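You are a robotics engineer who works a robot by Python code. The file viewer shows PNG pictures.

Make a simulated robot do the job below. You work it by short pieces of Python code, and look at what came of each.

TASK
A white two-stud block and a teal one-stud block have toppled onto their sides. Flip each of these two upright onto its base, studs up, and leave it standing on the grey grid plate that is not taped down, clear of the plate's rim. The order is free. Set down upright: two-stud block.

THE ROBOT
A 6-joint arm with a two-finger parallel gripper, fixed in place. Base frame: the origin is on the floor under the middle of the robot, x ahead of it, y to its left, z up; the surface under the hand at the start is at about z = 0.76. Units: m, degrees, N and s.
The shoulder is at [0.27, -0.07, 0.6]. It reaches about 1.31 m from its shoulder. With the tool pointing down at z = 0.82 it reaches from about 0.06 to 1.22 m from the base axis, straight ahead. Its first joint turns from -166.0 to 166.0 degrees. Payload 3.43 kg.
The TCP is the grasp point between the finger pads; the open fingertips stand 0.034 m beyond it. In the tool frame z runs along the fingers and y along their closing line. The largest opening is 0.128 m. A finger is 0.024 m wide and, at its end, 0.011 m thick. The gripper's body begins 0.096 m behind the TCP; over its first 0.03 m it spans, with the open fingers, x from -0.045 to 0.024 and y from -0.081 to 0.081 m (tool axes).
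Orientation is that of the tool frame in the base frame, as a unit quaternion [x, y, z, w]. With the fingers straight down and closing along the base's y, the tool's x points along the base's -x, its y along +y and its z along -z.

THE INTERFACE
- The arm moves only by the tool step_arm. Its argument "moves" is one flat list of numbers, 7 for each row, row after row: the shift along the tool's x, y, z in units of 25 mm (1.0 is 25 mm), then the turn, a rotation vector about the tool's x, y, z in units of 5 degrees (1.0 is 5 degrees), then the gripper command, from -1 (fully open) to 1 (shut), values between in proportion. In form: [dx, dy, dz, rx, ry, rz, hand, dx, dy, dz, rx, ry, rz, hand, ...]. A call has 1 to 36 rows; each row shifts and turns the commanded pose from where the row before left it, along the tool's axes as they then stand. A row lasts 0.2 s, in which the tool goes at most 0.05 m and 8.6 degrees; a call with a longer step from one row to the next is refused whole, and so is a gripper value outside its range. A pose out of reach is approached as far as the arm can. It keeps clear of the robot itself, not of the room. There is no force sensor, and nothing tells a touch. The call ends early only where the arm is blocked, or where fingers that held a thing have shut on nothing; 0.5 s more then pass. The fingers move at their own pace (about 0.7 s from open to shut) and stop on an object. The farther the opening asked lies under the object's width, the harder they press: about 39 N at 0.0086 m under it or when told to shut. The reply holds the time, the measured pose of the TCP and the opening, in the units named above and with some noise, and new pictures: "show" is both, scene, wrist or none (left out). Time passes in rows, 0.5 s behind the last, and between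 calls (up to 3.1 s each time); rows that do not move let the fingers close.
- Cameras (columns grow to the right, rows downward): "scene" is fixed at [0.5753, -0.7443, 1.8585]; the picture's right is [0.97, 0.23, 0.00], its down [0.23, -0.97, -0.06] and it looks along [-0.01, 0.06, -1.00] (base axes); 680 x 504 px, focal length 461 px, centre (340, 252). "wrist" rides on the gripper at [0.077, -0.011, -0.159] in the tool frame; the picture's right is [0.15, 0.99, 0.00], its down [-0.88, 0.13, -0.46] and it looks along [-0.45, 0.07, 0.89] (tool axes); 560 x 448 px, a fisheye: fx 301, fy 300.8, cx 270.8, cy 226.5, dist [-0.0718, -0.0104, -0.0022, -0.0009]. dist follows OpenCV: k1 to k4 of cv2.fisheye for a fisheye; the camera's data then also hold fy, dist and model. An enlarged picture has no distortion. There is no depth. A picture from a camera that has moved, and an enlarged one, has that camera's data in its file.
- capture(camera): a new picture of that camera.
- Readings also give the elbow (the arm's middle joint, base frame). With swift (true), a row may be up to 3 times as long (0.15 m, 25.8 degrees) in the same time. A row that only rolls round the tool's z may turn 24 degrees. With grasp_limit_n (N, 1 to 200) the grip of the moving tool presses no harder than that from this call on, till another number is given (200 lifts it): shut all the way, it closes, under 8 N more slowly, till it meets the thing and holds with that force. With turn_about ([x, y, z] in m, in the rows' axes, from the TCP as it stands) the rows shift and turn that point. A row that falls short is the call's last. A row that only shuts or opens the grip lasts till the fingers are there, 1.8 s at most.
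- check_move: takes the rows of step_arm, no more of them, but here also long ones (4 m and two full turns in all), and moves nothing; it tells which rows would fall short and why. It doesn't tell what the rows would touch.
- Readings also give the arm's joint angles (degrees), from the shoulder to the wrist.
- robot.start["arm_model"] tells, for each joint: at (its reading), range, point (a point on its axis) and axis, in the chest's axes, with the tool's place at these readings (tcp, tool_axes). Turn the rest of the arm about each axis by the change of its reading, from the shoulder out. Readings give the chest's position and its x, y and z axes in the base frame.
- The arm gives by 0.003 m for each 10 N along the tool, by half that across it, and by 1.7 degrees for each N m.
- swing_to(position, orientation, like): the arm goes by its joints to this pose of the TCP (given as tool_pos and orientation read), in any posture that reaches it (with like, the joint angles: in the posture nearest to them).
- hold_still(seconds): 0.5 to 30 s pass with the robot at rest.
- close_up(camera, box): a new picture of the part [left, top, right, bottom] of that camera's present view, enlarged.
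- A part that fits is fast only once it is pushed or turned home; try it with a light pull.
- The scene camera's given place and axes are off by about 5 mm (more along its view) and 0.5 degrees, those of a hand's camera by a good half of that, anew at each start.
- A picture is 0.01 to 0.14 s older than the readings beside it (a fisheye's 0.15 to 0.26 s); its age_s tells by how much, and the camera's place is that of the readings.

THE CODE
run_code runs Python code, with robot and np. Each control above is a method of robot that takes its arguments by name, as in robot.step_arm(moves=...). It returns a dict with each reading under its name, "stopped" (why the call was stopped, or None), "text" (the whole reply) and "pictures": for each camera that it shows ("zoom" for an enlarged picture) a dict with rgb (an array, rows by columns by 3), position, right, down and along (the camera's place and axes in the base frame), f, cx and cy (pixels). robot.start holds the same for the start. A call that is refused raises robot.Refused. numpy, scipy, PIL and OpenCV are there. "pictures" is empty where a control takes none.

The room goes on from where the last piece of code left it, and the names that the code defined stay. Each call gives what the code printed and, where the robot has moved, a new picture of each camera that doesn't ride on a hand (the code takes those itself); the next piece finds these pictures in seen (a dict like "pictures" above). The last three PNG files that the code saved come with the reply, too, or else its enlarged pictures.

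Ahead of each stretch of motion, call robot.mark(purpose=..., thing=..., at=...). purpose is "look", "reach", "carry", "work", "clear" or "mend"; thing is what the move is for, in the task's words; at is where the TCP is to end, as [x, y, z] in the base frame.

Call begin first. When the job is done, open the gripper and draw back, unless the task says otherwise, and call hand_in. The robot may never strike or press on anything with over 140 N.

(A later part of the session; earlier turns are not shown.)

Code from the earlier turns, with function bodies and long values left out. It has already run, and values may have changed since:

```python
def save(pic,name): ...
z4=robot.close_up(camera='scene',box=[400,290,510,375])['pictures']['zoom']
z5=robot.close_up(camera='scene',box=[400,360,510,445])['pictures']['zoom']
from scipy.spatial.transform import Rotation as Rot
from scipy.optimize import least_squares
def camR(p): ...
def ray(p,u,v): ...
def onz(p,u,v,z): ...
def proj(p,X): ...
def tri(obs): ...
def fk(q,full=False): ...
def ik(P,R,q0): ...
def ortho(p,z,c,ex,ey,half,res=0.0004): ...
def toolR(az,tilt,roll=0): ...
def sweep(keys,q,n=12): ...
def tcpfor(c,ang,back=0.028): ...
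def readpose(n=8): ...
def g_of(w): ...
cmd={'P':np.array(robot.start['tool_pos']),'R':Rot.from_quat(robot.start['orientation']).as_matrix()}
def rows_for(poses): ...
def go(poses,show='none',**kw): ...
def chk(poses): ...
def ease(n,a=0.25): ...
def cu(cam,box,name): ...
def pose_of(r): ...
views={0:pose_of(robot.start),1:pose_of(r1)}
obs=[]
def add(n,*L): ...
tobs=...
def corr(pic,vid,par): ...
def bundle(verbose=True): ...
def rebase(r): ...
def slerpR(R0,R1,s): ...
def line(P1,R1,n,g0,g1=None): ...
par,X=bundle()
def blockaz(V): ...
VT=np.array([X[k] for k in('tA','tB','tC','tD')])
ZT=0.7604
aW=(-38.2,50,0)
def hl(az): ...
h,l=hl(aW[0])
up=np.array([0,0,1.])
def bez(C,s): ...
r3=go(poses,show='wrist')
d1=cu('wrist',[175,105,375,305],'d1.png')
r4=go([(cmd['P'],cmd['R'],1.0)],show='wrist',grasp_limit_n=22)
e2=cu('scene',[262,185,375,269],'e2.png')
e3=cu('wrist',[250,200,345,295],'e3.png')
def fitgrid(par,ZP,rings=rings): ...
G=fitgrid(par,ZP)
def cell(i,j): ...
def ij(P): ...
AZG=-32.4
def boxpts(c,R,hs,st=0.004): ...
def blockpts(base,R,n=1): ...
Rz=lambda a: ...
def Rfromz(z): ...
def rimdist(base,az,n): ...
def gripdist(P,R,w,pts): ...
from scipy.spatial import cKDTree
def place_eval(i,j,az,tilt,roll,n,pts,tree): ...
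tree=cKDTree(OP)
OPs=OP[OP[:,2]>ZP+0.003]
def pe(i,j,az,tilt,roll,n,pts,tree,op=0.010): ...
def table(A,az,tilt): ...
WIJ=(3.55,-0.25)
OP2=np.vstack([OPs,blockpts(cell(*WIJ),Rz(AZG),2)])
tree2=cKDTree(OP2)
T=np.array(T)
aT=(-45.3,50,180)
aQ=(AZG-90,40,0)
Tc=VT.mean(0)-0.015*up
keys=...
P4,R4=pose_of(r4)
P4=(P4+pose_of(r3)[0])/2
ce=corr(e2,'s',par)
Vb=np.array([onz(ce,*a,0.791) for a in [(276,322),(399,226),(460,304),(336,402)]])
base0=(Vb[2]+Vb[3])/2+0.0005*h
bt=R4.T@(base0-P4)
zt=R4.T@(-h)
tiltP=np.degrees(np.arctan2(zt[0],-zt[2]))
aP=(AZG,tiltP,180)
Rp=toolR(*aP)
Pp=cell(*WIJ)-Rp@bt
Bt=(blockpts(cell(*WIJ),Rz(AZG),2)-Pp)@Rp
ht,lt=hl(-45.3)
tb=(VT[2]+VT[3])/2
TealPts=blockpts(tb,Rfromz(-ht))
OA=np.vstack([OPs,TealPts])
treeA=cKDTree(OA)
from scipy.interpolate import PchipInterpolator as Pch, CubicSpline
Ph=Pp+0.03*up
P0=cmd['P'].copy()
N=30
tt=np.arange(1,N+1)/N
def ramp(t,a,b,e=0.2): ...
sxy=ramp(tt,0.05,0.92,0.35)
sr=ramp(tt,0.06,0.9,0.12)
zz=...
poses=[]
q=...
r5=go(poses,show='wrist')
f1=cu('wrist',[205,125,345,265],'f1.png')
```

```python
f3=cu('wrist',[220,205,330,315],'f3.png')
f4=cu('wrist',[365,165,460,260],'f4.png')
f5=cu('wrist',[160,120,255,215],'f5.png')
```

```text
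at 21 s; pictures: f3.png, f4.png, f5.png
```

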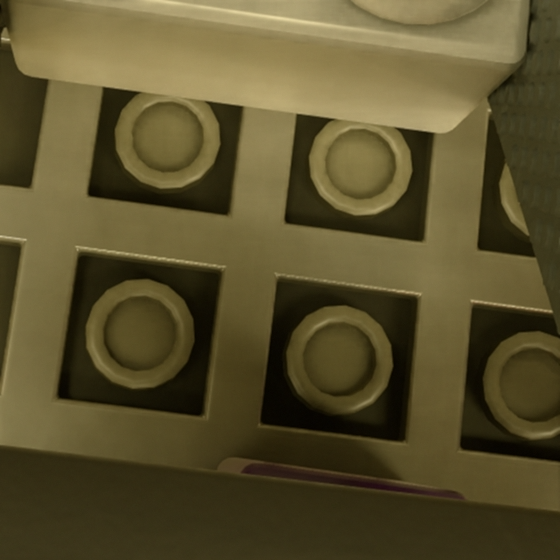

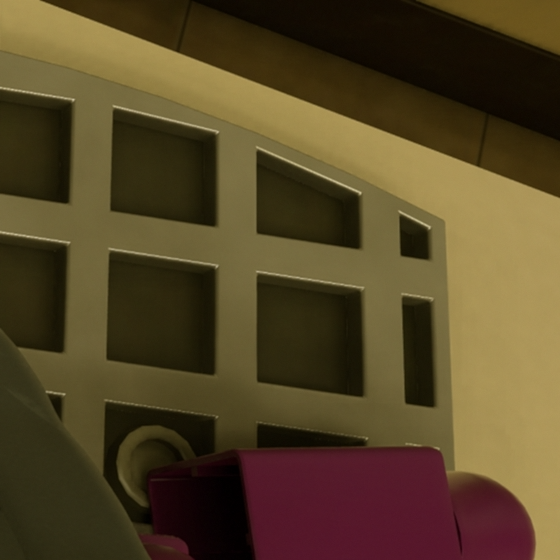

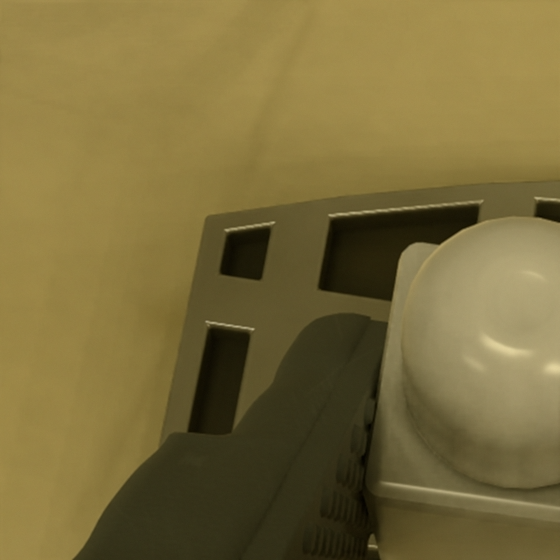

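```python
add('r30',(z4,'s',400,438,1),(f3,5,167.5,139,1.5))
add('r31',(z5,'s',342,80,1),(f3,5,360.5,165,1.5))
add('r20',(z4,'s',343,380,1),(f3,5,139.5,333.5,1.5))
add('r21',(z4,'s',286,436,1),(f3,5,339.5,360,1.5))
add('pc3',(z4,'s',622,441,2),(f5,5,206,216,2))
add('pc4',(z5,'s',168,479,2),(f4,5,444,220,2))
add('d1',(d1,3,407,327.5,1));add('d3',(d1,3,308,379.5,0.7),(e3,4,214.5,232,0.7))
add('pc2',(d1,3,427,431,1.5))
par,X=bundle()
```

```text
cost 12838.301917086654 dof 74 max 78.23275716884939
{'s': array([ 0.0016,  0.0081, -0.0155, -0.0108,  0.0074, -0.0307]), 'w': array([-0.0041,  0.0044, -0.0053,  0.0115,  0.013 , -0.0123]), 'f': array([ 0.0003,  0.0035, -0.0023]), 'v': {0: array([ 0.0032, -0.0014, -0.0023,  0.003 , -0.0024,  0.0058]), 1: array([-0.0005, -0.0105, -0.0025, -0.0068, -0.0006,  0.0043]), 2: array([ 0.0026, -0.0088, -0.003 , -0.0023,  0.0043, -0.0053]), 3: array([-0.0073,  0.0257,  0.0064,  0.0124, -0.0053, -0.0024]), 4: array([-0.0008, -0.0013, -0.    , -0.0005,  0.0003, -0.003 ]), 5: array([ 0.0027, -0.0034,  0.0013, -0.0043, -0.0026,  0.0023])}}
d1 [ 0.6886 -0.6334  0.7529] [0.0007 0.0006 0.0009]
d2 [ 0.6378 -0.684   0.7537] [0.0007 0.0006 0.0009]
d3 [ 0.7321 -0.7759  0.7546] [0.0008 0.0007 0.001 ]
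pc1 [ 0.6929 -0.9653  0.7666] [0.0011 0.0011 0.0012]
pc2 [ 0.8299 -0.7366  0.767 ] [0.0011 0.0009 0.0012]
pc3 [ 1.0124 -0.8567  0.7837] [0.004  0.001  0.0076]
pc4 [ 0.8762 -1.0672  0.7987] [0.0011 0.0016 0.0021]
r20 [ 0.896  -0.8598  0.7946] [0.001  0.0008 0.0036]
r21 [ 0.8795 -0.8863  0.7951] [0.0009 0.0009 0.003 ]
r30 [ 0.9209 -0.8751  0.8018] [0.0015 0.0011 0.0058]
r31 [ 0.9059 -0.9025  0.7964] [0.0011 0.0011 0.0036]
tA [ 0.4864 -0.7744  0.7879] [0.0008 0.0009 0.001 ]
tB [ 0.5083 -0.7528  0.7877] [0.0008 0.0009 0.0012]
tC [ 0.5367 -0.779   0.7876] [0.0009 0.0009 0.0013]
tD [ 0.5154 -0.8007  0.7882] [0.0009 0.0009 0.0014]
vA [ 0.4921 -0.6902  0.7875] [0.0009 0.001  0.001 ]
vD [ 0.5241 -0.7137  0.7884] [0.0009 0.001  0.0012]
wA [ 0.4645 -0.592   0.7854] [0.0007 0.0008 0.0011]
wB [ 0.5087 -0.5466  0.7847] [0.0008 0.0008 0.0011]
wC [ 0.5365 -0.5733  0.7856] [0.0008 0.0008 0.0011]
wD [ 0.493  -0.6191  0.7861] [0.0007 0.0008 0.0011]
at 21 s; pictures: none, as the robot has not moved
```

```python
obs[:]=[(('d2',)+o[1:]) if (o[0]=='d1' and o[2]==3) else o for o in obs]
par,X=bundle()
P5,R5=pose_of(r5);print('base now',P5+R5@bt,ij(P5+R5@bt),'up',R5@zt)
# base edge of the held block seen by the corrected wrist camera
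cf=corr(f1,5,par)
for a in [(80,384),(408,429)]:
    o,d=ray(cf,*a);n=R5@np.cross([0,1,0],zt);n*=np.sign(-n@G[1]);c=P5+R5@bt+0.0157*n
    print(o+d*((c-o)@n)/(d@n))
```

```text
cost 33.82744586439691 dof 74 max 2.4078067614721816
{'s': array([ 0.0015,  0.0018, -0.0077, -0.0081,  0.0077, -0.0089]), 'w': array([-0.0015,  0.0013,  0.0096, -0.0018,  0.001 , -0.0044]), 'f': array([-0.0003,  0.001 , -0.0009]), 'v': {0: array([ 0.0005,  0.0002,  0.0002, -0.0006, -0.0011,  0.0002]), 1: array([-0.0002, -0.0003, -0.0003,  0.0004,  0.0014, -0.0013]), 2: array([-0.0004, -0.0001, -0.0003,  0.0007,  0.0004, -0.0005]), 3: array([ 0.0003,  0.0004,  0.0003, -0.0001, -0.0007,  0.0011]), 4: array([ 0.0002,  0.0003,  0.0003, -0.0001, -0.0005,  0.0006]), 5: array([-0.0005, -0.0004, -0.0001, -0.0004,  0.0005, -0.    ])}}
d1 [ 0.6852 -0.6255  0.7593] [0.0007 0.0006 0.0009]
d2 [ 0.635  -0.6762  0.7593] [0.0007 0.0006 0.0009]
d3 [ 0.7255 -0.7717  0.7592] [0.0008 0.0006 0.001 ]
pc1 [ 0.6867 -0.9539  0.7712] [0.001  0.0011 0.0011]
pc2 [ 0.8223 -0.7391  0.7711] [0.0011 0.0008 0.0012]
pc3 [ 1.0062 -0.8558  0.7764] [0.0038 0.0009 0.0073]
pc4 [ 0.8723 -1.0698  0.7742] [0.0011 0.0016 0.0021]
r20 [ 0.8952 -0.8589  0.7699] [0.001  0.0008 0.0034]
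r21 [ 0.8778 -0.886   0.7708] [0.0009 0.0009 0.003 ]
r30 [ 0.922  -0.8759  0.771 ] [0.0015 0.001  0.0056]
r31 [ 0.905  -0.9034  0.7699] [0.0011 0.0011 0.0037]
tA [ 0.4861 -0.7618  0.7898] [0.0008 0.0009 0.001 ]
tB [ 0.5072 -0.7413  0.7896] [0.0008 0.0009 0.0011]
tC [ 0.5345 -0.7678  0.7898] [0.0008 0.0009 0.0012]
tD [ 0.5129 -0.789   0.79  ] [0.0009 0.0009 0.0013]
vA [ 0.4926 -0.6786  0.7893] [0.0008 0.001  0.001 ]
vD [ 0.5232 -0.7028  0.7905] [0.0009 0.001  0.0012]
wA [ 0.4672 -0.582   0.7898] [0.0007 0.0008 0.001 ]
wB [ 0.5108 -0.5391  0.7899] [0.0007 0.0007 0.0011]
wC [ 0.5375 -0.5657  0.7903] [0.0007 0.0007 0.0011]
wD [ 0.4944 -0.6093  0.7901] [0.0007 0.0008 0.0011]
base now [ 0.9292 -0.8912  0.8044] [ 3.5601 -0.2466] up [0.0047 0.0077 1.    ]
[ 0.9322 -0.8567  0.8088]
[ 0.9004 -0.9076  0.8086]
at 21 s; pictures: none, as the robot has not moved
```

```python
ZP=0.7711;ZT=0.7593
rebase(r5)
Pd=cmd['P']-0.0333*up
robot.mark(purpose='carry',thing='white two-stud block',at=[float(x) for x in Pd])
P0=cmd['P'].copy()
poses=[(P0*(1-s)+Pd*s,slerpR(cmd['R'],Rp,s),1.0) for s in (0.15,0.45,0.72,0.89,0.97,1.0)]
r6=go(poses,show='wrist');views[6]=pose_of(r6)
h1=cu('wrist',[205,125,345,265],'h1.png')
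h2=cu('scene',[410,330,523,414],'h2.png')
h3=cu('wrist',[220,205,330,315],'h3.png')
P6,R6=pose_of(r6);print('base now',P6+R6@bt)
```

```text
t: 22.6
tool_pos: [0.9136, -0.8821, 0.8127]
orientation: [0.9, -0.263, 0.333, 0.097]
gripper_width: 0.063
joint angles: [55.0, 38.2, 0.0, 58.7, 20.1, 46.3, 148.4]
elbow: [0.495, -0.3907, 1.0236]
joints allow a turn about the tool's z of: [20.0, -320.0]
chest position: [0.2719, -0.001, 0.5977]
chest axes: [[1.0, 0.0, -0.0017], [0.0, 1.0, 0.0031], [0.0017, -0.0031, 1.0]]
stopped None
err mm [-0.4 -0.6  2.7] deg [-0.1755 -0.3351 -0.1673]
base now [ 0.929  -0.8919  0.7739]
at 23 s; pictures: scene, h1.png, h2.png, h3.png
```

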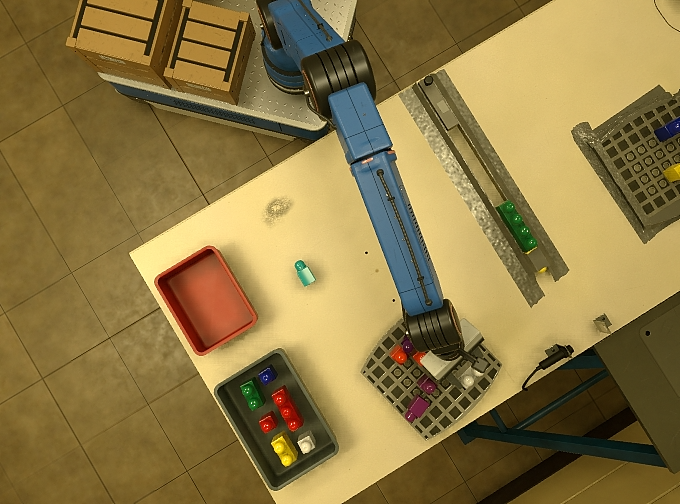

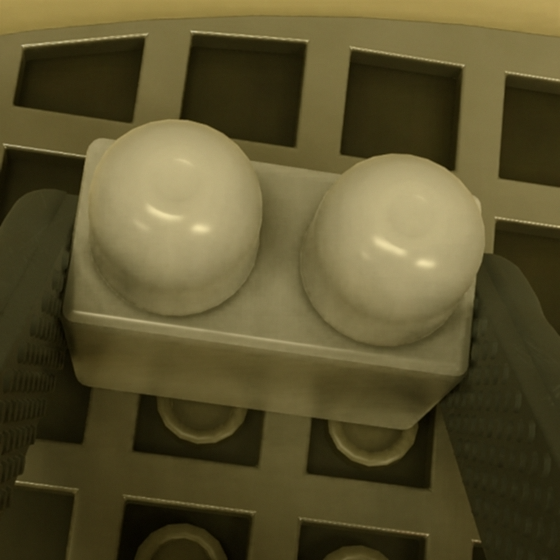

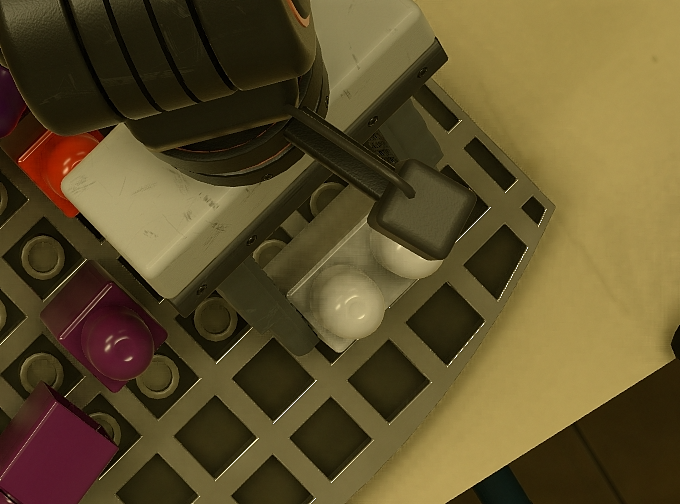

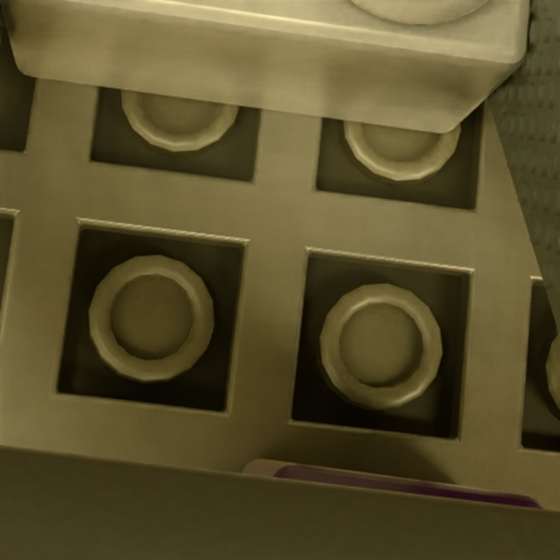

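```python
print(r6['pictures']['wrist']['position'],h1['position'],robot.capture(camera='wrist')['pictures']['wrist']['position'])
add('r20',(h3,6,152,318,1.5));add('r21',(h3,6,381,345.5,1.5))
def bundle(verbose=True):
    names=sorted({o[0] for o in obs});vs=sorted(views)
    X0=np.array([tri([(o[1],o[3],o[4]) for o in obs if o[0]==n])[0] if n not in X else X[n] for n in names])
    def unpack(x):
        par={'s':x[:6],'w':x[6:12],'f':x[12:15],'v':{v:x[15+6*i:21+6*i] for i,v in enumerate(vs)}}
        return par,dict(zip(names,x[15+6*len(vs):].reshape(-1,3)))
    def f(x):
        par,X=unpack(x);res=[]
        for n,pic,vid,u,v,s in obs: res+=list((proj(corr(pic,vid,par),X[n])[0]-[u,v])/s)
        for pic,vid,tv,u,v,(sx,sy),w,s in tobs:
            P,R=views[tv];Y=P+par['v'][tv][:3]+R@np.array([sx*(0.012+par['f'][0]),sy*(w/2+par['f'][1]),0.034+par['f'][2]])
            res+=list((proj(corr(pic,vid,par),Y)[0]-[u,v])/s)
        res+=list(par['s']/[.004,.004,.012,.008,.008,.008])+list(par['w']/[.0025,.0025,.007,.005,.005,.005])+list(par['f']/[.0015,.001,.001])
        for v in vs: res+=list(par['v'][v]/[.0005,.0005,.0005,.0012,.0012,.0012])
        res+=[(X['d1'][2]-X['d2'][2])/.0002,(X['d1'][2]-X['d3'][2])/.0002]+[(X['pc1'][2]-X[k][2])/.0005 for k in names if k[0]=='r' or k in('pc2','pc3','pc4')]
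        return np.array(res)
    s=least_squares(f,np.r_[np.zeros(15+6*len(vs)),X0.ravel()],x_scale=0.001)
    p_,X_=unpack(s.x);sd=np.sqrt(np.diag(np.linalg.inv(s.jac.T@s.jac)));_,SD=unpack(sd)
    if verbose:
        print('cost',2*s.cost,'dof',len(s.fun)-len(s.x),'max',np.abs(s.fun).max());print({k:p_[k] for k in 'swf'})
        for n in names:
            if n[0] in 'dprt': print(n,X_[n],SD[n])
    return p_,X_
par,X=bundle()
ZT=X['d1'][2];ZP=X['r20'][2]
ce=corr(e2,'s',par)
Vb=np.array([onz(ce,*a,ZT+0.031) for a in [(276,322),(399,226),(460,304),(336,402)]])
base0=(Vb[2]+Vb[3])/2+0.0005*h;base0[2]=ZT+0.0157
bt=R4.T@(base0-P4);print(bt,'base',P6+R6@bt,'plate',ZP)
```

```text
[ 0.88   -0.8475  0.9831] [ 0.88   -0.8475  0.9831] [ 0.88   -0.8475  0.9831]
cost 39.69927364417934 dof 84 max 1.5366719522737635
{'s': array([ 0.0014,  0.0007, -0.0072, -0.0092,  0.0078, -0.0085]), 'w': array([-0.0013,  0.001 ,  0.0103, -0.0028, -0.0001, -0.0051]), 'f': array([-0.0004,  0.0009, -0.0008])}
d1 [ 0.6852 -0.6257  0.7595] [0.0005 0.0005 0.0008]
d2 [ 0.635  -0.6764  0.7595] [0.0005 0.0005 0.0007]
d3 [ 0.7254 -0.7719  0.7595] [0.0006 0.0005 0.0008]
pc1 [ 0.6866 -0.9539  0.7717] [0.0008 0.0009 0.0009]
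pc2 [ 0.8221 -0.7393  0.7715] [0.0009 0.0007 0.001 ]
pc3 [ 1.008  -0.8562  0.7717] [0.0009 0.0006 0.001 ]
pc4 [ 0.8722 -1.0712  0.7719] [0.0009 0.001  0.001 ]
r20 [ 0.8946 -0.859   0.7717] [0.0006 0.0005 0.001 ]
r21 [ 0.8775 -0.886   0.7717] [0.0006 0.0005 0.001 ]
r30 [ 0.9215 -0.876   0.7717] [0.0007 0.0006 0.001 ]
r31 [ 0.9045 -0.9032  0.7716] [0.0007 0.0006 0.001 ]
tA [ 0.4862 -0.7618  0.79  ] [0.0007 0.0008 0.0009]
tB [ 0.5073 -0.7413  0.7898] [0.0007 0.0008 0.0011]
tC [ 0.5346 -0.7679  0.7901] [0.0007 0.0008 0.0011]
tD [ 0.513  -0.789   0.7903] [0.0008 0.0008 0.0013]
[-0.0114 -0.0009  0.0428] base [ 0.9302 -0.8917  0.7728] plate 0.7716541919603485
at 23 s; pictures: none, as the robot has not moved
```

```python
G=fitgrid(par,ZP)
shift=np.array([0.003,-0.0013,-0.0007])
WhitePts=P6+np.array([0.001,0,-0.002])+Bt@R6.T
VT=np.array([X[k] for k in('tA','tB','tC','tD')]);print(VT.mean(0),blockaz(VT))
aT=(-45.3,50,180);ht,lt=hl(aT[0]);Tc=VT.mean(0)
tb=(VT[2]+VT[3])/2;tb[2]=ZT+0.0157;TealPts=blockpts(tb,Rfromz(-ht))
OB=np.vstack([OPs+shift,WhitePts]);OA=np.vstack([OB,TealPts])
tipT=Tc+0.005*ht;tipT[2]=ZT+0.0135;RT=toolR(*aT);PT=tipT-0.034*RT[:,2];PTh=PT+0.045*up
rebase(r6);Ps=cmd['P']-0.0015*up;Rs=cmd['R'].copy()
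gO=g_of(0.080)
rel=[(Ps,Rs,1.0),(Ps,Rs,gO)]
N=22;tt=np.arange(1,N+1)/N
sxy=ramp(tt,0.12,0.97,0.4);sr=ramp(tt,0.25,0.95,0.3)
zz=Pch([0,0.045,0.14,0.27,0.42,0.6,0.8,0.955,1],[Ps[2],Ps[2]+0.006,Ps[2]+0.042,0.895,0.91,0.905,0.878,PTh[2]+0.005,PTh[2]])(tt)
poses=[]
for a,b,z,t in zip(sxy,sr,zz,tt):
    P=Ps*(1-a)+PTh*a;P[2]=z;R=slerpR(Rs,RT,b);w=0.080 if t<0.5 else 0.062
    poses.append((P,R,g_of(w)));print(P,'others %.3f all %.3f'%(gripdist(P,R,w,OPs+shift),gripdist(P,R,w+0.012,OA)))
chk(rel+poses)
```

```text
[[ 0.8403 -0.8248  0.7717]
 [ 0.0271 -0.0171  0.    ]
 [ 0.0171  0.0271  0.    ]] 0.00016720463779096306 [0.032 0.032] [-32.2861  57.7842]
[ 0.5103 -0.765   0.79  ] (np.float64(-45.69414252474806), np.float64(-44.77554877600798), np.float64(0.02980549371079479), np.float64(0.03813082203304234))
[ 0.9136 -0.8821  0.8173] others 0.014 all 0.008
[ 0.9136 -0.8821  0.8326] others 0.022 all 0.008
[ 0.9133 -0.882   0.8519] others 0.032 all 0.010
[ 0.909  -0.8806  0.8687] others 0.040 all 0.016
[ 0.8997 -0.8777  0.8847] others 0.042 all 0.029
[ 0.8854 -0.8732  0.8954] others 0.041 all 0.038
[ 0.8661 -0.8671  0.9021] others 0.041 all 0.039
[ 0.8419 -0.8595  0.9073] others 0.049 all 0.048
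[ 0.8127 -0.8502  0.9099] others 0.046 all 0.047
[ 0.7785 -0.8394  0.9098] others 0.045 all 0.046
[ 0.7412 -0.8277  0.9088] others 0.054 all 0.055
[ 0.704  -0.8159  0.9073] others 0.071 all 0.072
[ 0.6667 -0.8041  0.9054] others 0.095 all 0.095
[ 0.6295 -0.7924  0.9024] others 0.122 all 0.122
[ 0.5954 -0.7816  0.8971] others 0.150 all 0.103
[ 0.5664 -0.7724  0.8903] others 0.175 all 0.081
[ 0.5423 -0.7648  0.8826] others 0.196 all 0.064
[ 0.5232 -0.7588  0.8746] others 0.213 all 0.053
[ 0.509  -0.7543  0.8643] others 0.226 all 0.043
[ 0.4999 -0.7514  0.8534] others 0.234 all 0.034
[ 0.4957 -0.7501  0.8449] others 0.238 all 0.028
[ 0.4955 -0.75    0.8398] others 0.239 all 0.024
n 24 max step 39.14081071681415 max turn 1.4673036679639941
every row is in reach
at 23 s; pictures: scene
```

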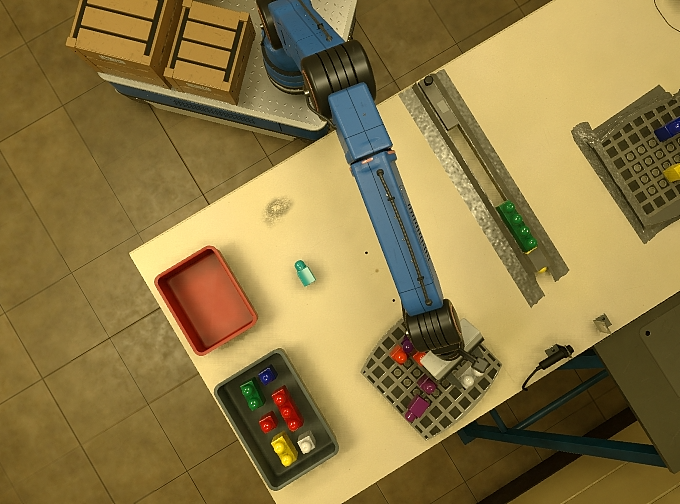

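```python
robot.mark(purpose='clear',thing='white two-stud block',at=[float(x) for x in Ps])
r7=go(rel,show='wrist')
k1=cu('wrist',[205,125,345,265],'k1.png')
k2=cu('scene',[410,330,523,414],'k2.png')
```

```text
t: 23.6
tool_pos: [0.9135, -0.8798, 0.8096]
orientation: [0.901, -0.263, 0.333, 0.096]
gripper_width: 0.0801
joint angles: [55.0, 38.2, 0.0, 59.0, 20.2, 46.1, 148.4]
elbow: [0.495, -0.3907, 1.0236]
joints allow a turn about the tool's z of: [20.0, -320.0]
chest position: [0.2719, -0.001, 0.5977]
chest axes: [[1.0, 0.0, -0.0018], [0.0, 1.0, 0.0031], [0.0018, -0.0031, 1.0]]
stopped None
err mm [-0.1  2.3 -1.6] deg [0.1142 0.008  0.0683]
at 24 s; pictures: scene, k1.png, k2.png
```

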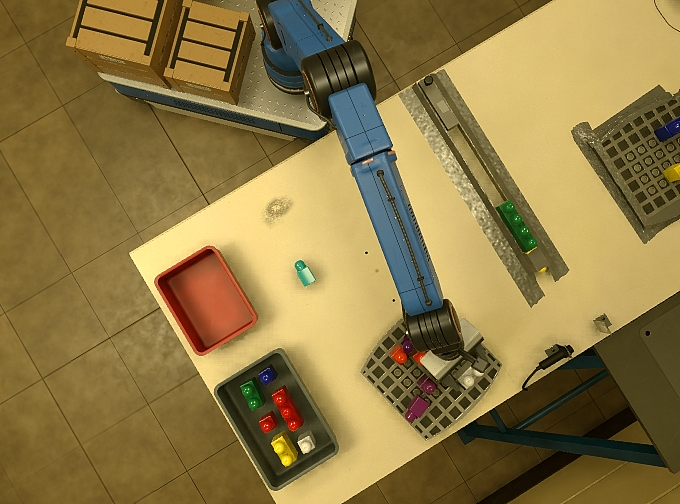

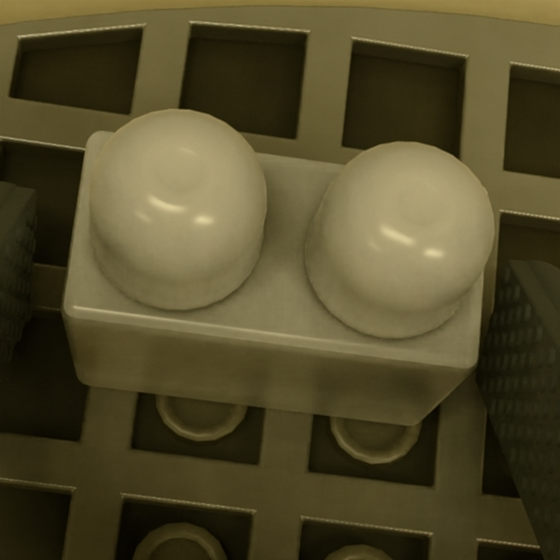

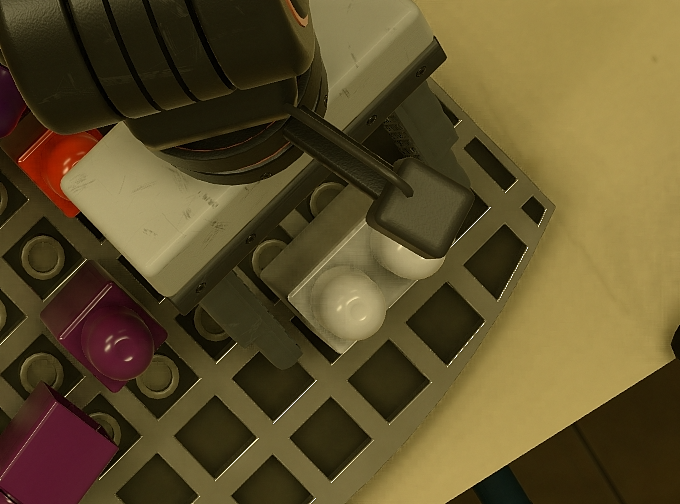

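```python
cmd['P']=np.array([0.9136,-0.8810,0.8096])
robot.mark(purpose='reach',thing='teal one-stud block',at=[float(x) for x in PTh])
r8=go(poses,show='wrist');views[8]=pose_of(r8)
m0=cu('scene',[345,285,520,450],'m0.png')
m1=cu('wrist',[205,155,345,295],'m1.png')
m2=cu('scene',[245,220,358,304],'m2.png')
```

```text
t: 28.5
tool_pos: [0.4955, -0.7489, 0.8405]
orientation: [0.837, -0.351, 0.387, 0.161]
gripper_width: 0.062
joint angles: [80.6, 4.1, 0.0, 110.4, 53.1, 33.3, 107.4]
elbow: [0.2848, -0.1553, 1.1659]
joints allow a turn about the tool's z of: [60.0, -280.0]
chest position: [0.2707, -0.0011, 0.5994]
chest axes: [[1.0, 0.0, -0.0012], [0.0, 1.0, 0.0021], [0.0012, -0.0021, 1.0]]
stopped None
err mm [0.0437 1.1185 0.6714] deg [ 0.3884  0.2094 -0.1443]
at 29 s; pictures: scene, m0.png, m1.png, m2.png
```

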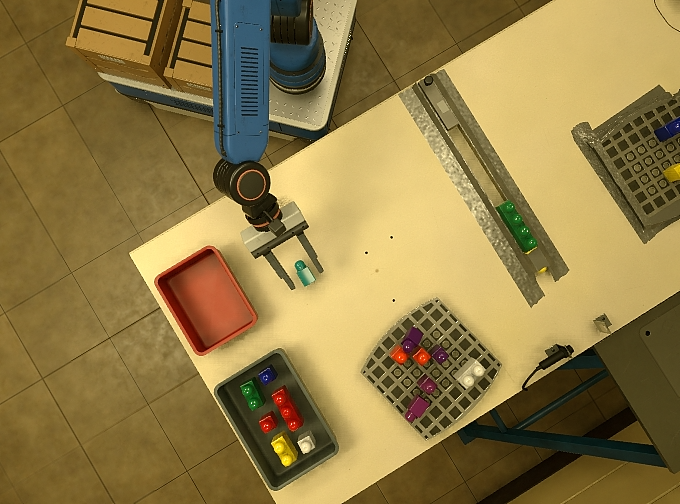

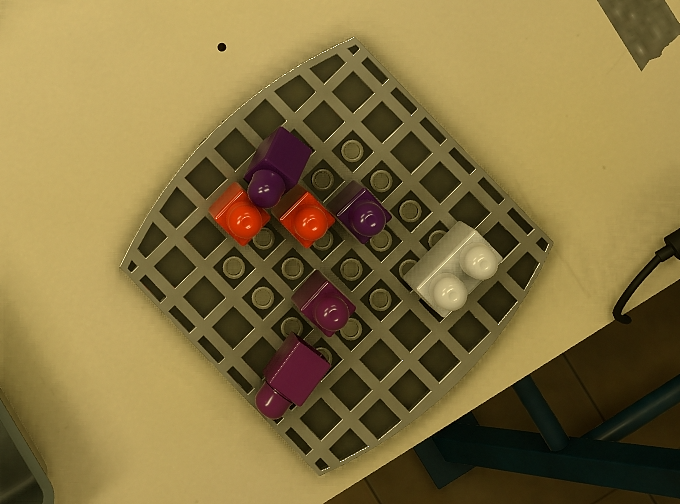

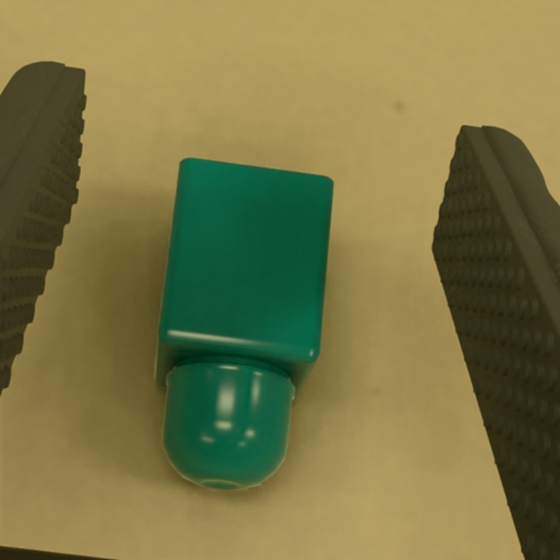

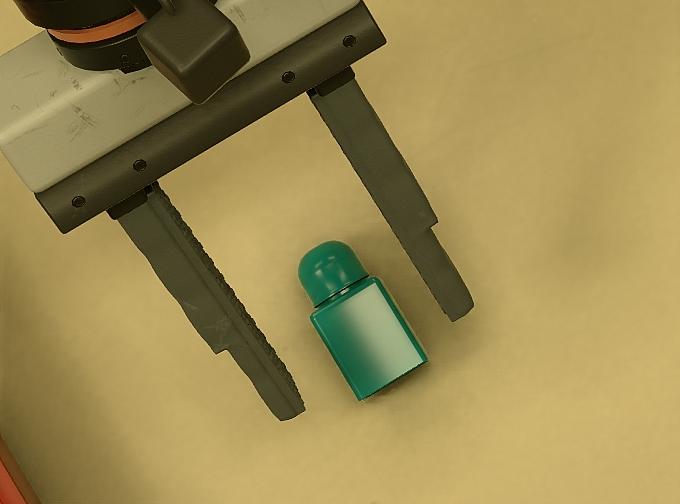

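```python
cm=corr(m1,8,par)
Vw=np.array([onz(cm,*a,ZT+0.0307) for a in [(319,355),(161,332),(181,158),(333,178)]]);print(Vw.mean(0),blockaz(Vw),Tc)
def teal_xy():
    z=robot.close_up(camera='scene',box=[245,220,358,304])['pictures']['zoom'];a=z['rgb'].astype(int)
    m=(a[...,1]-a[...,0]>25);v,u=np.nonzero(m)
    return onz(corr(z,'s',par),u.mean(),v.mean(),0.785) if m.sum()>500 else np.zeros(3)
t_before=teal_xy()
d=Vw.mean(0)-Tc;d[2]=0;assert np.linalg.norm(d)<0.004
PT2=PT+0.5*d+0.0005*up
robot.mark(purpose='reach',thing='teal one-stud block',at=[float(x) for x in PT2])
r9=go(line(PT2,RT,5,g_of(0.062)))
t_after=teal_xy();print(t_before,t_after)
if np.linalg.norm(t_after-t_before)<0.006:
    r10=go([(cmd['P'],cmd['R'],1.0)],grasp_limit_n=22)
n1=cu('wrist',[205,125,345,265],'n1.png')
n2=cu('scene',[245,220,358,304],'n2.png')
```

```text
[ 0.5119 -0.7655  0.7902] (np.float64(-45.34413122331137), np.float64(-44.437524996878864), np.float64(0.030355091906083275), np.float64(0.0373764679462499)) [ 0.5103 -0.765   0.79  ]
t: 30.0
tool_pos: [0.4953, -0.7494, 0.7951]
orientation: [0.837, -0.351, 0.387, 0.161]
gripper_width: 0.062
joint angles: [80.4, 5.9, 0.0, 113.9, 60.3, 30.3, 99.1]
elbow: [0.2883, -0.1725, 1.1662]
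joints allow a turn about the tool's z of: [70.0, -270.0]
chest position: [0.2707, -0.0011, 0.5994]
chest axes: [[1.0, 0.0, -0.0012], [0.0, 1.0, 0.0021], [0.0012, -0.0021, 1.0]]
stopped None
err mm [-0.9751  0.8756 -0.2286] deg [ 0.3884  0.2094 -0.1443]
[ 0.4995 -0.7589  0.785 ] [ 0.5038 -0.7605  0.785 ]
t: 32.3
tool_pos: [0.496, -0.7488, 0.7975]
orientation: [0.838, -0.351, 0.387, 0.16]
gripper_width: 0.0309
joint angles: [80.5, 5.8, 0.0, 113.9, 60.1, 30.4, 99.3]
elbow: [0.2883, -0.1725, 1.1662]
joints allow a turn about the tool's z of: [70.0, -270.0]
chest position: [0.2707, -0.0012, 0.5994]
chest axes: [[1.0, 0.0, -0.0012], [0.0, 1.0, 0.0021], [0.0012, -0.0021, 1.0]]
stopped None
err mm [-0.2751  1.4756  2.1714] deg [ 0.5025  0.2139 -0.0596]
at 32 s; pictures: scene, n1.png, n2.png
```

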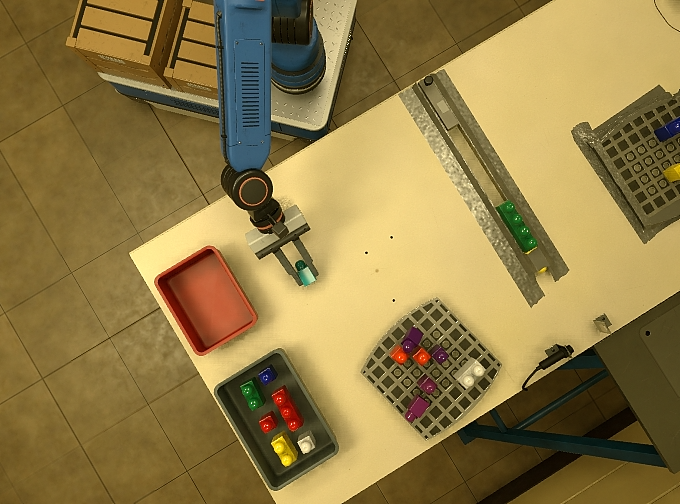

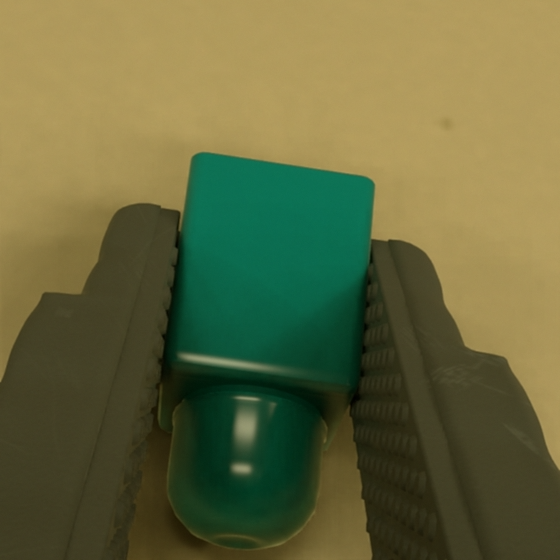

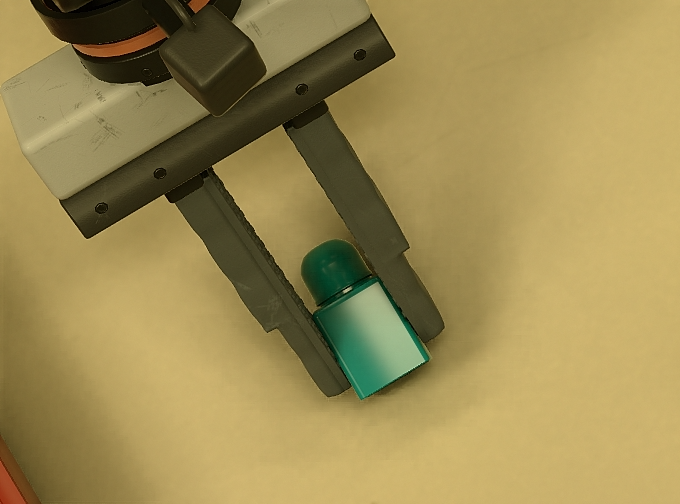

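```python
views[10]=pose_of(r10)
P10=np.array([0.4957,-0.7492,0.7960]);R10=slerpR(pose_of(r9)[1],pose_of(r10)[1],0.5)
cn=corr(n2,'s',par);Vs=np.array([onz(cn,*a,ZT+0.0307) for a in [(313,314),(377,276),(430,358),(362,399)]])
cw=corr(n1,10,par);cw['position']=cw['position']+P10-pose_of(r10)[0]
Vw=np.array([onz(cw,*a,ZT+0.0307) for a in [(361,380),(167,354),(193,152),(375,177)]])
for VV in (Vs,Vw):
    b=(VV[2]+VV[3])/2+0.0005*ht;b[2]=ZT+0.0155;print(R10.T@(b-P10),blockaz(VV))
b=(Vs[2]+Vs[3]+Vw[2]+Vw[3])/4+0.0005*ht;b[2]=ZT+0.0155
bt2=R10.T@(b-P10);bt2[1]=0;zt2=R10.T@(-ht);zt2[1]=0;tiltQ=np.degrees(np.arctan2(-zt2[0],-zt2[2]));print(bt2,zt2,tiltQ)
TIJ=(0.0,0.46);aQ=(-122.3,tiltQ,0);RQ=toolR(*aQ);PQ=cell(*TIJ)-RQ@bt2;print(PQ,RQ@zt2,'turn',np.degrees(Rot.from_matrix(RQ@R10.T).magnitude()))
Bt2=(blockpts(cell(*TIJ),Rz(AZG),1)-PQ)@RQ;treeB=cKDTree(OB)
print('at place: grip',gripdist(PQ,RQ,0.048,OB),'block',treeB.query(PQ+Bt2@RQ.T)[0].min())
GB=np.array([[x,y,z] for lo,hi in [((-.012,-.03,-.007),(.012,.03,.034)),((-.026,-.081,-.16),(.026,.081,-.096)),((-.047,-.025,-.15),(0,.025,-.096)),((.055,-.035,-.19),(.102,.012,-.14))] for x in(lo[0],hi[0]) for y in(lo[1],hi[1]) for z in(lo[2],hi[2])])
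PQh=PQ+0.025*up;P0=cmd['P'].copy();R0=cmd['R'].copy()
N=26;tt=np.arange(1,N+1)/N
sxy=ramp(tt,0.05,0.92,0.35);sr=ramp(tt,0.06,0.9,0.15)
zz=Pch([0,0.038,0.13,0.3,0.5,0.7,0.87,0.962,1],[P0[2],P0[2]+0.007,P0[2]+0.045,0.88,0.9,0.895,PQh[2]+0.03,PQh[2]+0.005,PQh[2]])(tt)
K=(P0+PQh)/2+np.array([0.07,0.06,0])
poses=[];q=np.array(r10['joint angles'])
for a,b,z in zip(sxy,sr,zz):
    P=bez([P0,K,PQh],a);P[2]=z;R=slerpR(R0,RQ,b);poses.append((P,R,1.0))
    B=P+Bt2@R.T;q,e=ik(P,R,q)
    print(P,'tilt %d grip %.3f block %.3f low %.3f %.3f'%(np.degrees(np.arccos(-R[2,2])),gripdist(P,R,0.031,OB),treeB.query(B)[0].min(),B[:,2].min()-ZT,(P+GB@R.T)[:,2].min()-ZT),q.round(0))
chk(poses)
```

```text
[ 0.0105 -0.0002  0.0447] (np.float64(-45.280028487144826), np.float64(-44.625105281483584), np.float64(0.02979032365289674), np.float64(0.038003022435202476))
[ 0.0122 -0.0016  0.0467] (np.float64(-44.88703689658721), np.float64(-44.8920004177734), np.float64(0.030640860994838946), np.float64(0.0375111204839541))
[0.0114 0.     0.0457] [-0.649   0.     -0.7608] 40.46534255803673
[ 0.8594 -0.7946  0.8138] [0. 0. 1.] turn 127.93203656590502
at place: grip 0.018941419718568137 block 0.013552152106719678
[ 0.4963 -0.7503  0.8024] tilt 49 grip 0.243 block 0.238 low 0.006 0.012 [ 81.   6.   0. 113.  60.  31.  99.]
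[ 0.4974 -0.7501  0.8172] tilt 49 grip 0.242 block 0.238 low 0.021 0.027 [ 80.   5.   0. 112.  58.  31. 102.]
[ 0.5025 -0.7493  0.8351] tilt 48 grip 0.239 block 0.234 low 0.038 0.043 [ 80.   5.   0. 110.  52.  33. 106.]
[ 0.512  -0.748   0.8474] tilt 46 grip 0.232 block 0.228 low 0.048 0.054 [ 79.   5.   0. 108.  46.  34. 110.]
[ 0.5255 -0.7462  0.858 ] tilt 43 grip 0.223 block 0.217 low 0.056 0.062 [ 77.   5.   0. 105.  38.  37. 114.]
[ 0.5429 -0.7442  0.8673] tilt 40 grip 0.212 block 0.204 low 0.062 0.069 [ 74.   6.   0. 102.  30.  39. 117.]
[ 0.5639 -0.742   0.875 ] tilt 37 grip 0.199 block 0.190 low 0.067 0.075 [ 71.   7.   0.  99.  22.  42. 119.]
[ 0.5882 -0.7401  0.8811] tilt 33 grip 0.181 block 0.171 low 0.070 0.079 [ 68.   8.   0.  96.  16.  45. 121.]
[ 0.6155 -0.7388  0.8866] tilt 30 grip 0.157 block 0.150 low 0.074 0.083 [ 65.  10.   0.  92.   9.  49. 122.]
[ 0.6441 -0.7384  0.8917] tilt 28 grip 0.134 block 0.129 low 0.077 0.088 [ 62.  12.   0.  88.   4.  52. 123.]
[ 0.6716 -0.739   0.896 ] tilt 25 grip 0.115 block 0.111 low 0.080 0.092 [ 59.  14.   0.  84.  -1.  57. 122.]
[ 0.6977 -0.7408  0.8989] tilt 23 grip 0.099 block 0.094 low 0.082 0.095 [ 56.  17.   0.  80.  -5.  61. 121.]
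[ 0.7225 -0.7437  0.9   ] tilt 22 grip 0.087 block 0.078 low 0.083 0.097 [ 54.  19.   0.  75.  -9.  65. 119.]
[ 0.7461 -0.7477  0.8998] tilt 22 grip 0.079 block 0.066 low 0.083 0.097 [ 51.  22.   0.  71. -13.  69. 116.]
[ 0.7683 -0.7528  0.8991] tilt 22 grip 0.073 block 0.058 low 0.083 0.096 [ 49.  25.   0.  66. -17.  72. 113.]
[ 0.7893 -0.7591  0.8982] tilt 24 grip 0.072 block 0.056 low 0.083 0.095 [ 48.  28.   0.  62. -20.  76. 109.]
[ 0.8077 -0.7659  0.8969] tilt 26 grip 0.072 block 0.055 low 0.083 0.094 [ 46.  31.   0.  57. -23.  79. 105.]
[ 0.8227 -0.7726  0.8953] tilt 28 grip 0.066 block 0.054 low 0.083 0.094 [ 45.  34.   0.  53. -27.  82. 100.]
[ 0.8348 -0.7788  0.8928] tilt 31 grip 0.059 block 0.046 low 0.083 0.093 [ 44.  36.   0.  50. -30.  84.  95.]
[ 0.8441 -0.7843  0.8878] tilt 34 grip 0.051 block 0.037 low 0.081 0.090 [ 43.  38.   0.  48. -34.  86.  90.]
[ 0.8511 -0.7888  0.8812] tilt 37 grip 0.044 block 0.030 low 0.077 0.086 [ 42.  40.   0.  48. -37.  86.  86.]
[ 0.8559 -0.792   0.8737] tilt 39 grip 0.038 block 0.023 low 0.071 0.080 [ 41.  40.   0.  48. -39.  86.  84.]
[ 0.8586 -0.794   0.8654] tilt 40 grip 0.031 block 0.018 low 0.064 0.072 [ 41.  41.   0.  48. -40.  85.  83.]
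[ 0.8594 -0.7946  0.8537] tilt 40 grip 0.025 block 0.014 low 0.052 0.061 [ 41.  41.   0.  50. -40.  84.  84.]
[ 0.8594 -0.7946  0.8439] tilt 40 grip 0.022 block 0.014 low 0.042 0.051 [ 41.  41.   0.  51. -40.  83.  85.]
[ 0.8594 -0.7946  0.8388] tilt 40 grip 0.021 block 0.014 low 0.037 0.046 [ 41.  41.   0.  52. -40.  82.  85.]
n 26 max step 29.096566536918335 max turn 6.894914529220029
every row is in reach
at 32 s; pictures: scene
```

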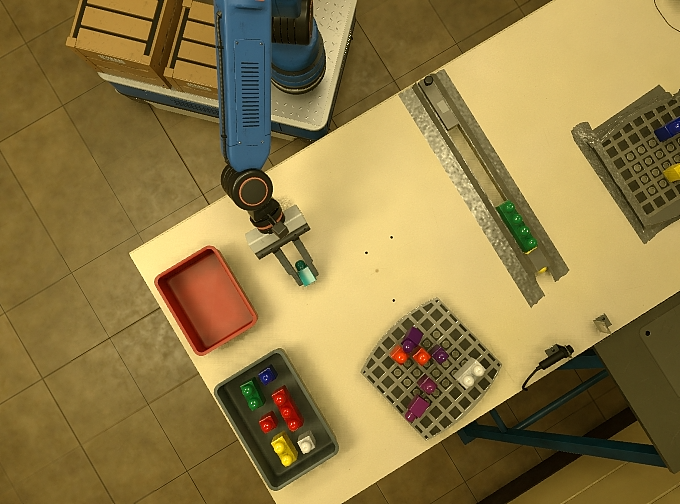

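```python
robot.mark(purpose='carry',thing='teal one-stud block',at=[float(x) for x in PQ])
r11=go(poses,show='wrist');views[11]=pose_of(r11)
save(r11['pictures']['wrist'],'w11.png')
p1=cu('wrist',[205,125,345,265],'p1.png')
p2=cu('scene',[385,280,498,364],'p2.png')
```

```text
t: 38.0
tool_pos: [0.8595, -0.7949, 0.839]
orientation: [0.823, 0.453, -0.3, 0.166]
gripper_width: 0.0308
joint angles: [41.0, 40.1, 0.0, 52.1, -39.9, 82.6, 84.9]
elbow: [0.5741, -0.3311, 1.0091]
joints allow a turn about the tool's z of: [80.0, -250.0]
chest position: [0.2712, -0.0015, 0.5992]
chest axes: [[1.0, 0.0, -0.002], [0.0, 1.0, 0.0027], [0.002, -0.0027, 1.0]]
stopped None
err mm [ 0.0614 -0.3045  0.1774] deg [ 0.264  -0.2643 -0.0107]
at 38 s; pictures: scene, w11.png, p1.png, p2.png
```

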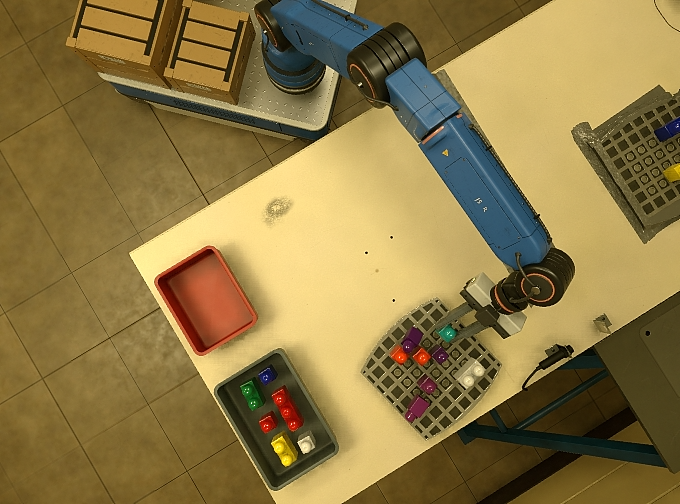

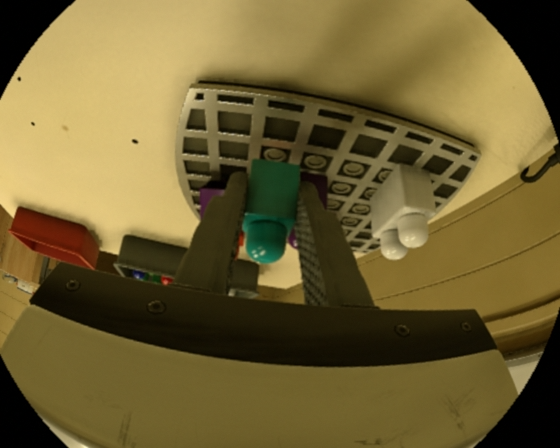

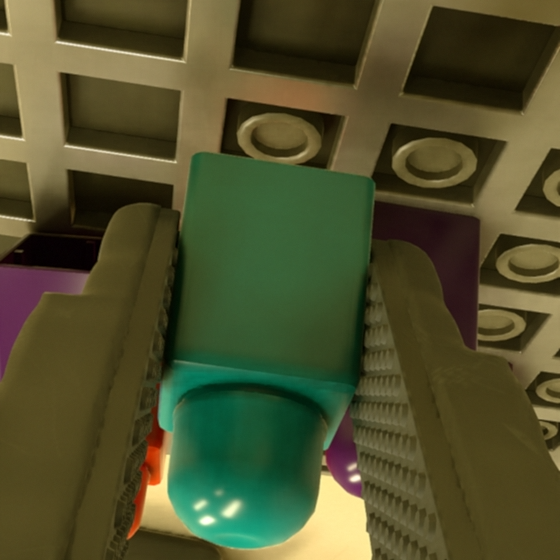

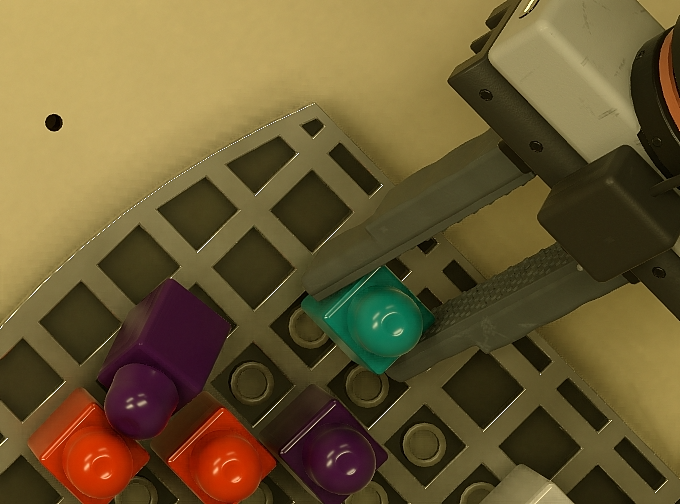

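```python
cp1=corr(p1,11,par);cp2=corr(p2,'s',par);cz4=corr(z4,'s',par)
Rg_=[tri([(cz4,*a),(cp1,*b)]) for a,b in [((230,263),(279,138)),((287,321),(434,162))]];print(Rg_)
Tp=[tri([(cp2,*a),(cp1,*b)]) for a,b in [((385,264),(167,358)),((436,316),(361,384))]];print(Tp,[ij(t[0]) for t in Tp])
n=G[2]/np.linalg.norm(G[2]);c=(Tp[0][0]+Tp[1][0])/2
for a in [(193,152),(375,177)]:
    o,d=ray(cp1,*a);print('base corner',o+d*((c-o)@n)/(d@n))
P11,R11=pose_of(r11);print('by grasp',P11+R11@bt2,ij(P11+R11@bt2),R11@zt2)
```

```text
[(array([ 0.8405, -0.8249,  0.7689]), [0.0005, 0.0005]), (array([ 0.8678, -0.8418,  0.7691]), [0.0005, 0.0005])]
[(array([ 0.8455, -0.7904,  0.8361]), [0.0015, 0.0015]), (array([ 0.8696, -0.8056,  0.8355]), [0.0001, 0.0001])] [array([-0.4386,  0.9938]), array([0.4539, 0.9966])]
base corner [ 0.8437 -0.7892  0.7978]
base corner [ 0.8697 -0.8056  0.7973]
by grasp [ 0.8485 -0.8125  0.7967] [0.0085 0.4614] [-0.0046 -0.0046  1.    ]
at 38 s; pictures: none, as the robot has not moved
```

```python
for a,b in [((342,226),(433,7)),((303,267),(402,93)),((347,307),(522,110)),((247,208),(231,68)),((290,249),(356,86))]:
    print(tri([(cz4,*a),(cp1,*b)]))
p3=cu('wrist',[170,60,280,170],'p3.png')
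p4=cu('wrist',[360,130,490,270],'p4.png')
```

```text
(array([ 0.8807, -0.8   ,  0.7691]), [0.0003, 0.0003])
(array([ 0.8689, -0.8194,  0.7693]), [0.0007, 0.0007])
(array([ 0.8891, -0.8305,  0.7701]), [0.001, 0.001])
(array([ 0.8417, -0.8018,  0.7701]), [0.0007, 0.0007])
(array([ 0.862 , -0.8136,  0.7704]), [0.0007, 0.0007])
at 38 s; pictures: p3.png, p4.png
```

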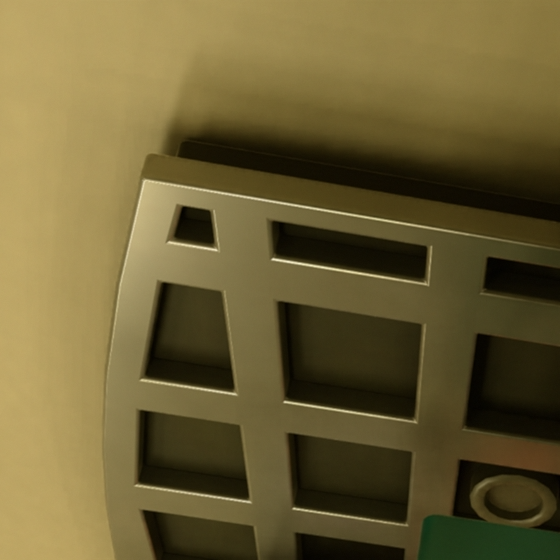

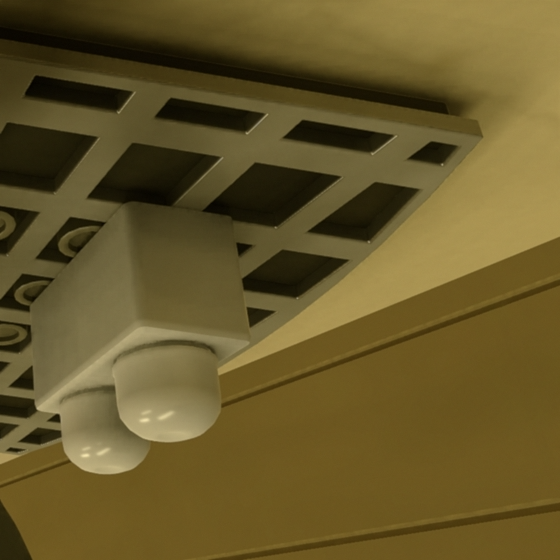

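```python
P0=cmd['P'].copy();Pd=P0-0.0265*up
robot.mark(purpose='carry',thing='teal one-stud block',at=[float(x) for x in Pd])
r12=go([(P0*(1-s)+Pd*s,RQ,1.0) for s in (0.2,0.55,0.82,0.95,1.0)])
q1=cu('wrist',[205,125,345,265],'q1.png')
q2=cu('scene',[385,280,498,364],'q2.png')
```

```text
t: 39.2
tool_pos: [0.859, -0.7949, 0.8126]
orientation: [0.823, 0.453, -0.301, 0.165]
gripper_width: 0.0308
joint angles: [41.0, 40.0, 0.0, 55.2, -40.3, 80.3, 86.9]
elbow: [0.5763, -0.3317, 1.0103]
joints allow a turn about the tool's z of: [80.0, -260.0]
chest position: [0.2712, -0.0015, 0.5992]
chest axes: [[1.0, 0.0, -0.002], [0.0, 1.0, 0.0027], [0.002, -0.0027, 1.0]]
stopped None
err mm [-0.4386 -0.3045  0.2774] deg [ 0.3063 -0.1182 -0.0645]
at 39 s; pictures: scene, q1.png, q2.png
```

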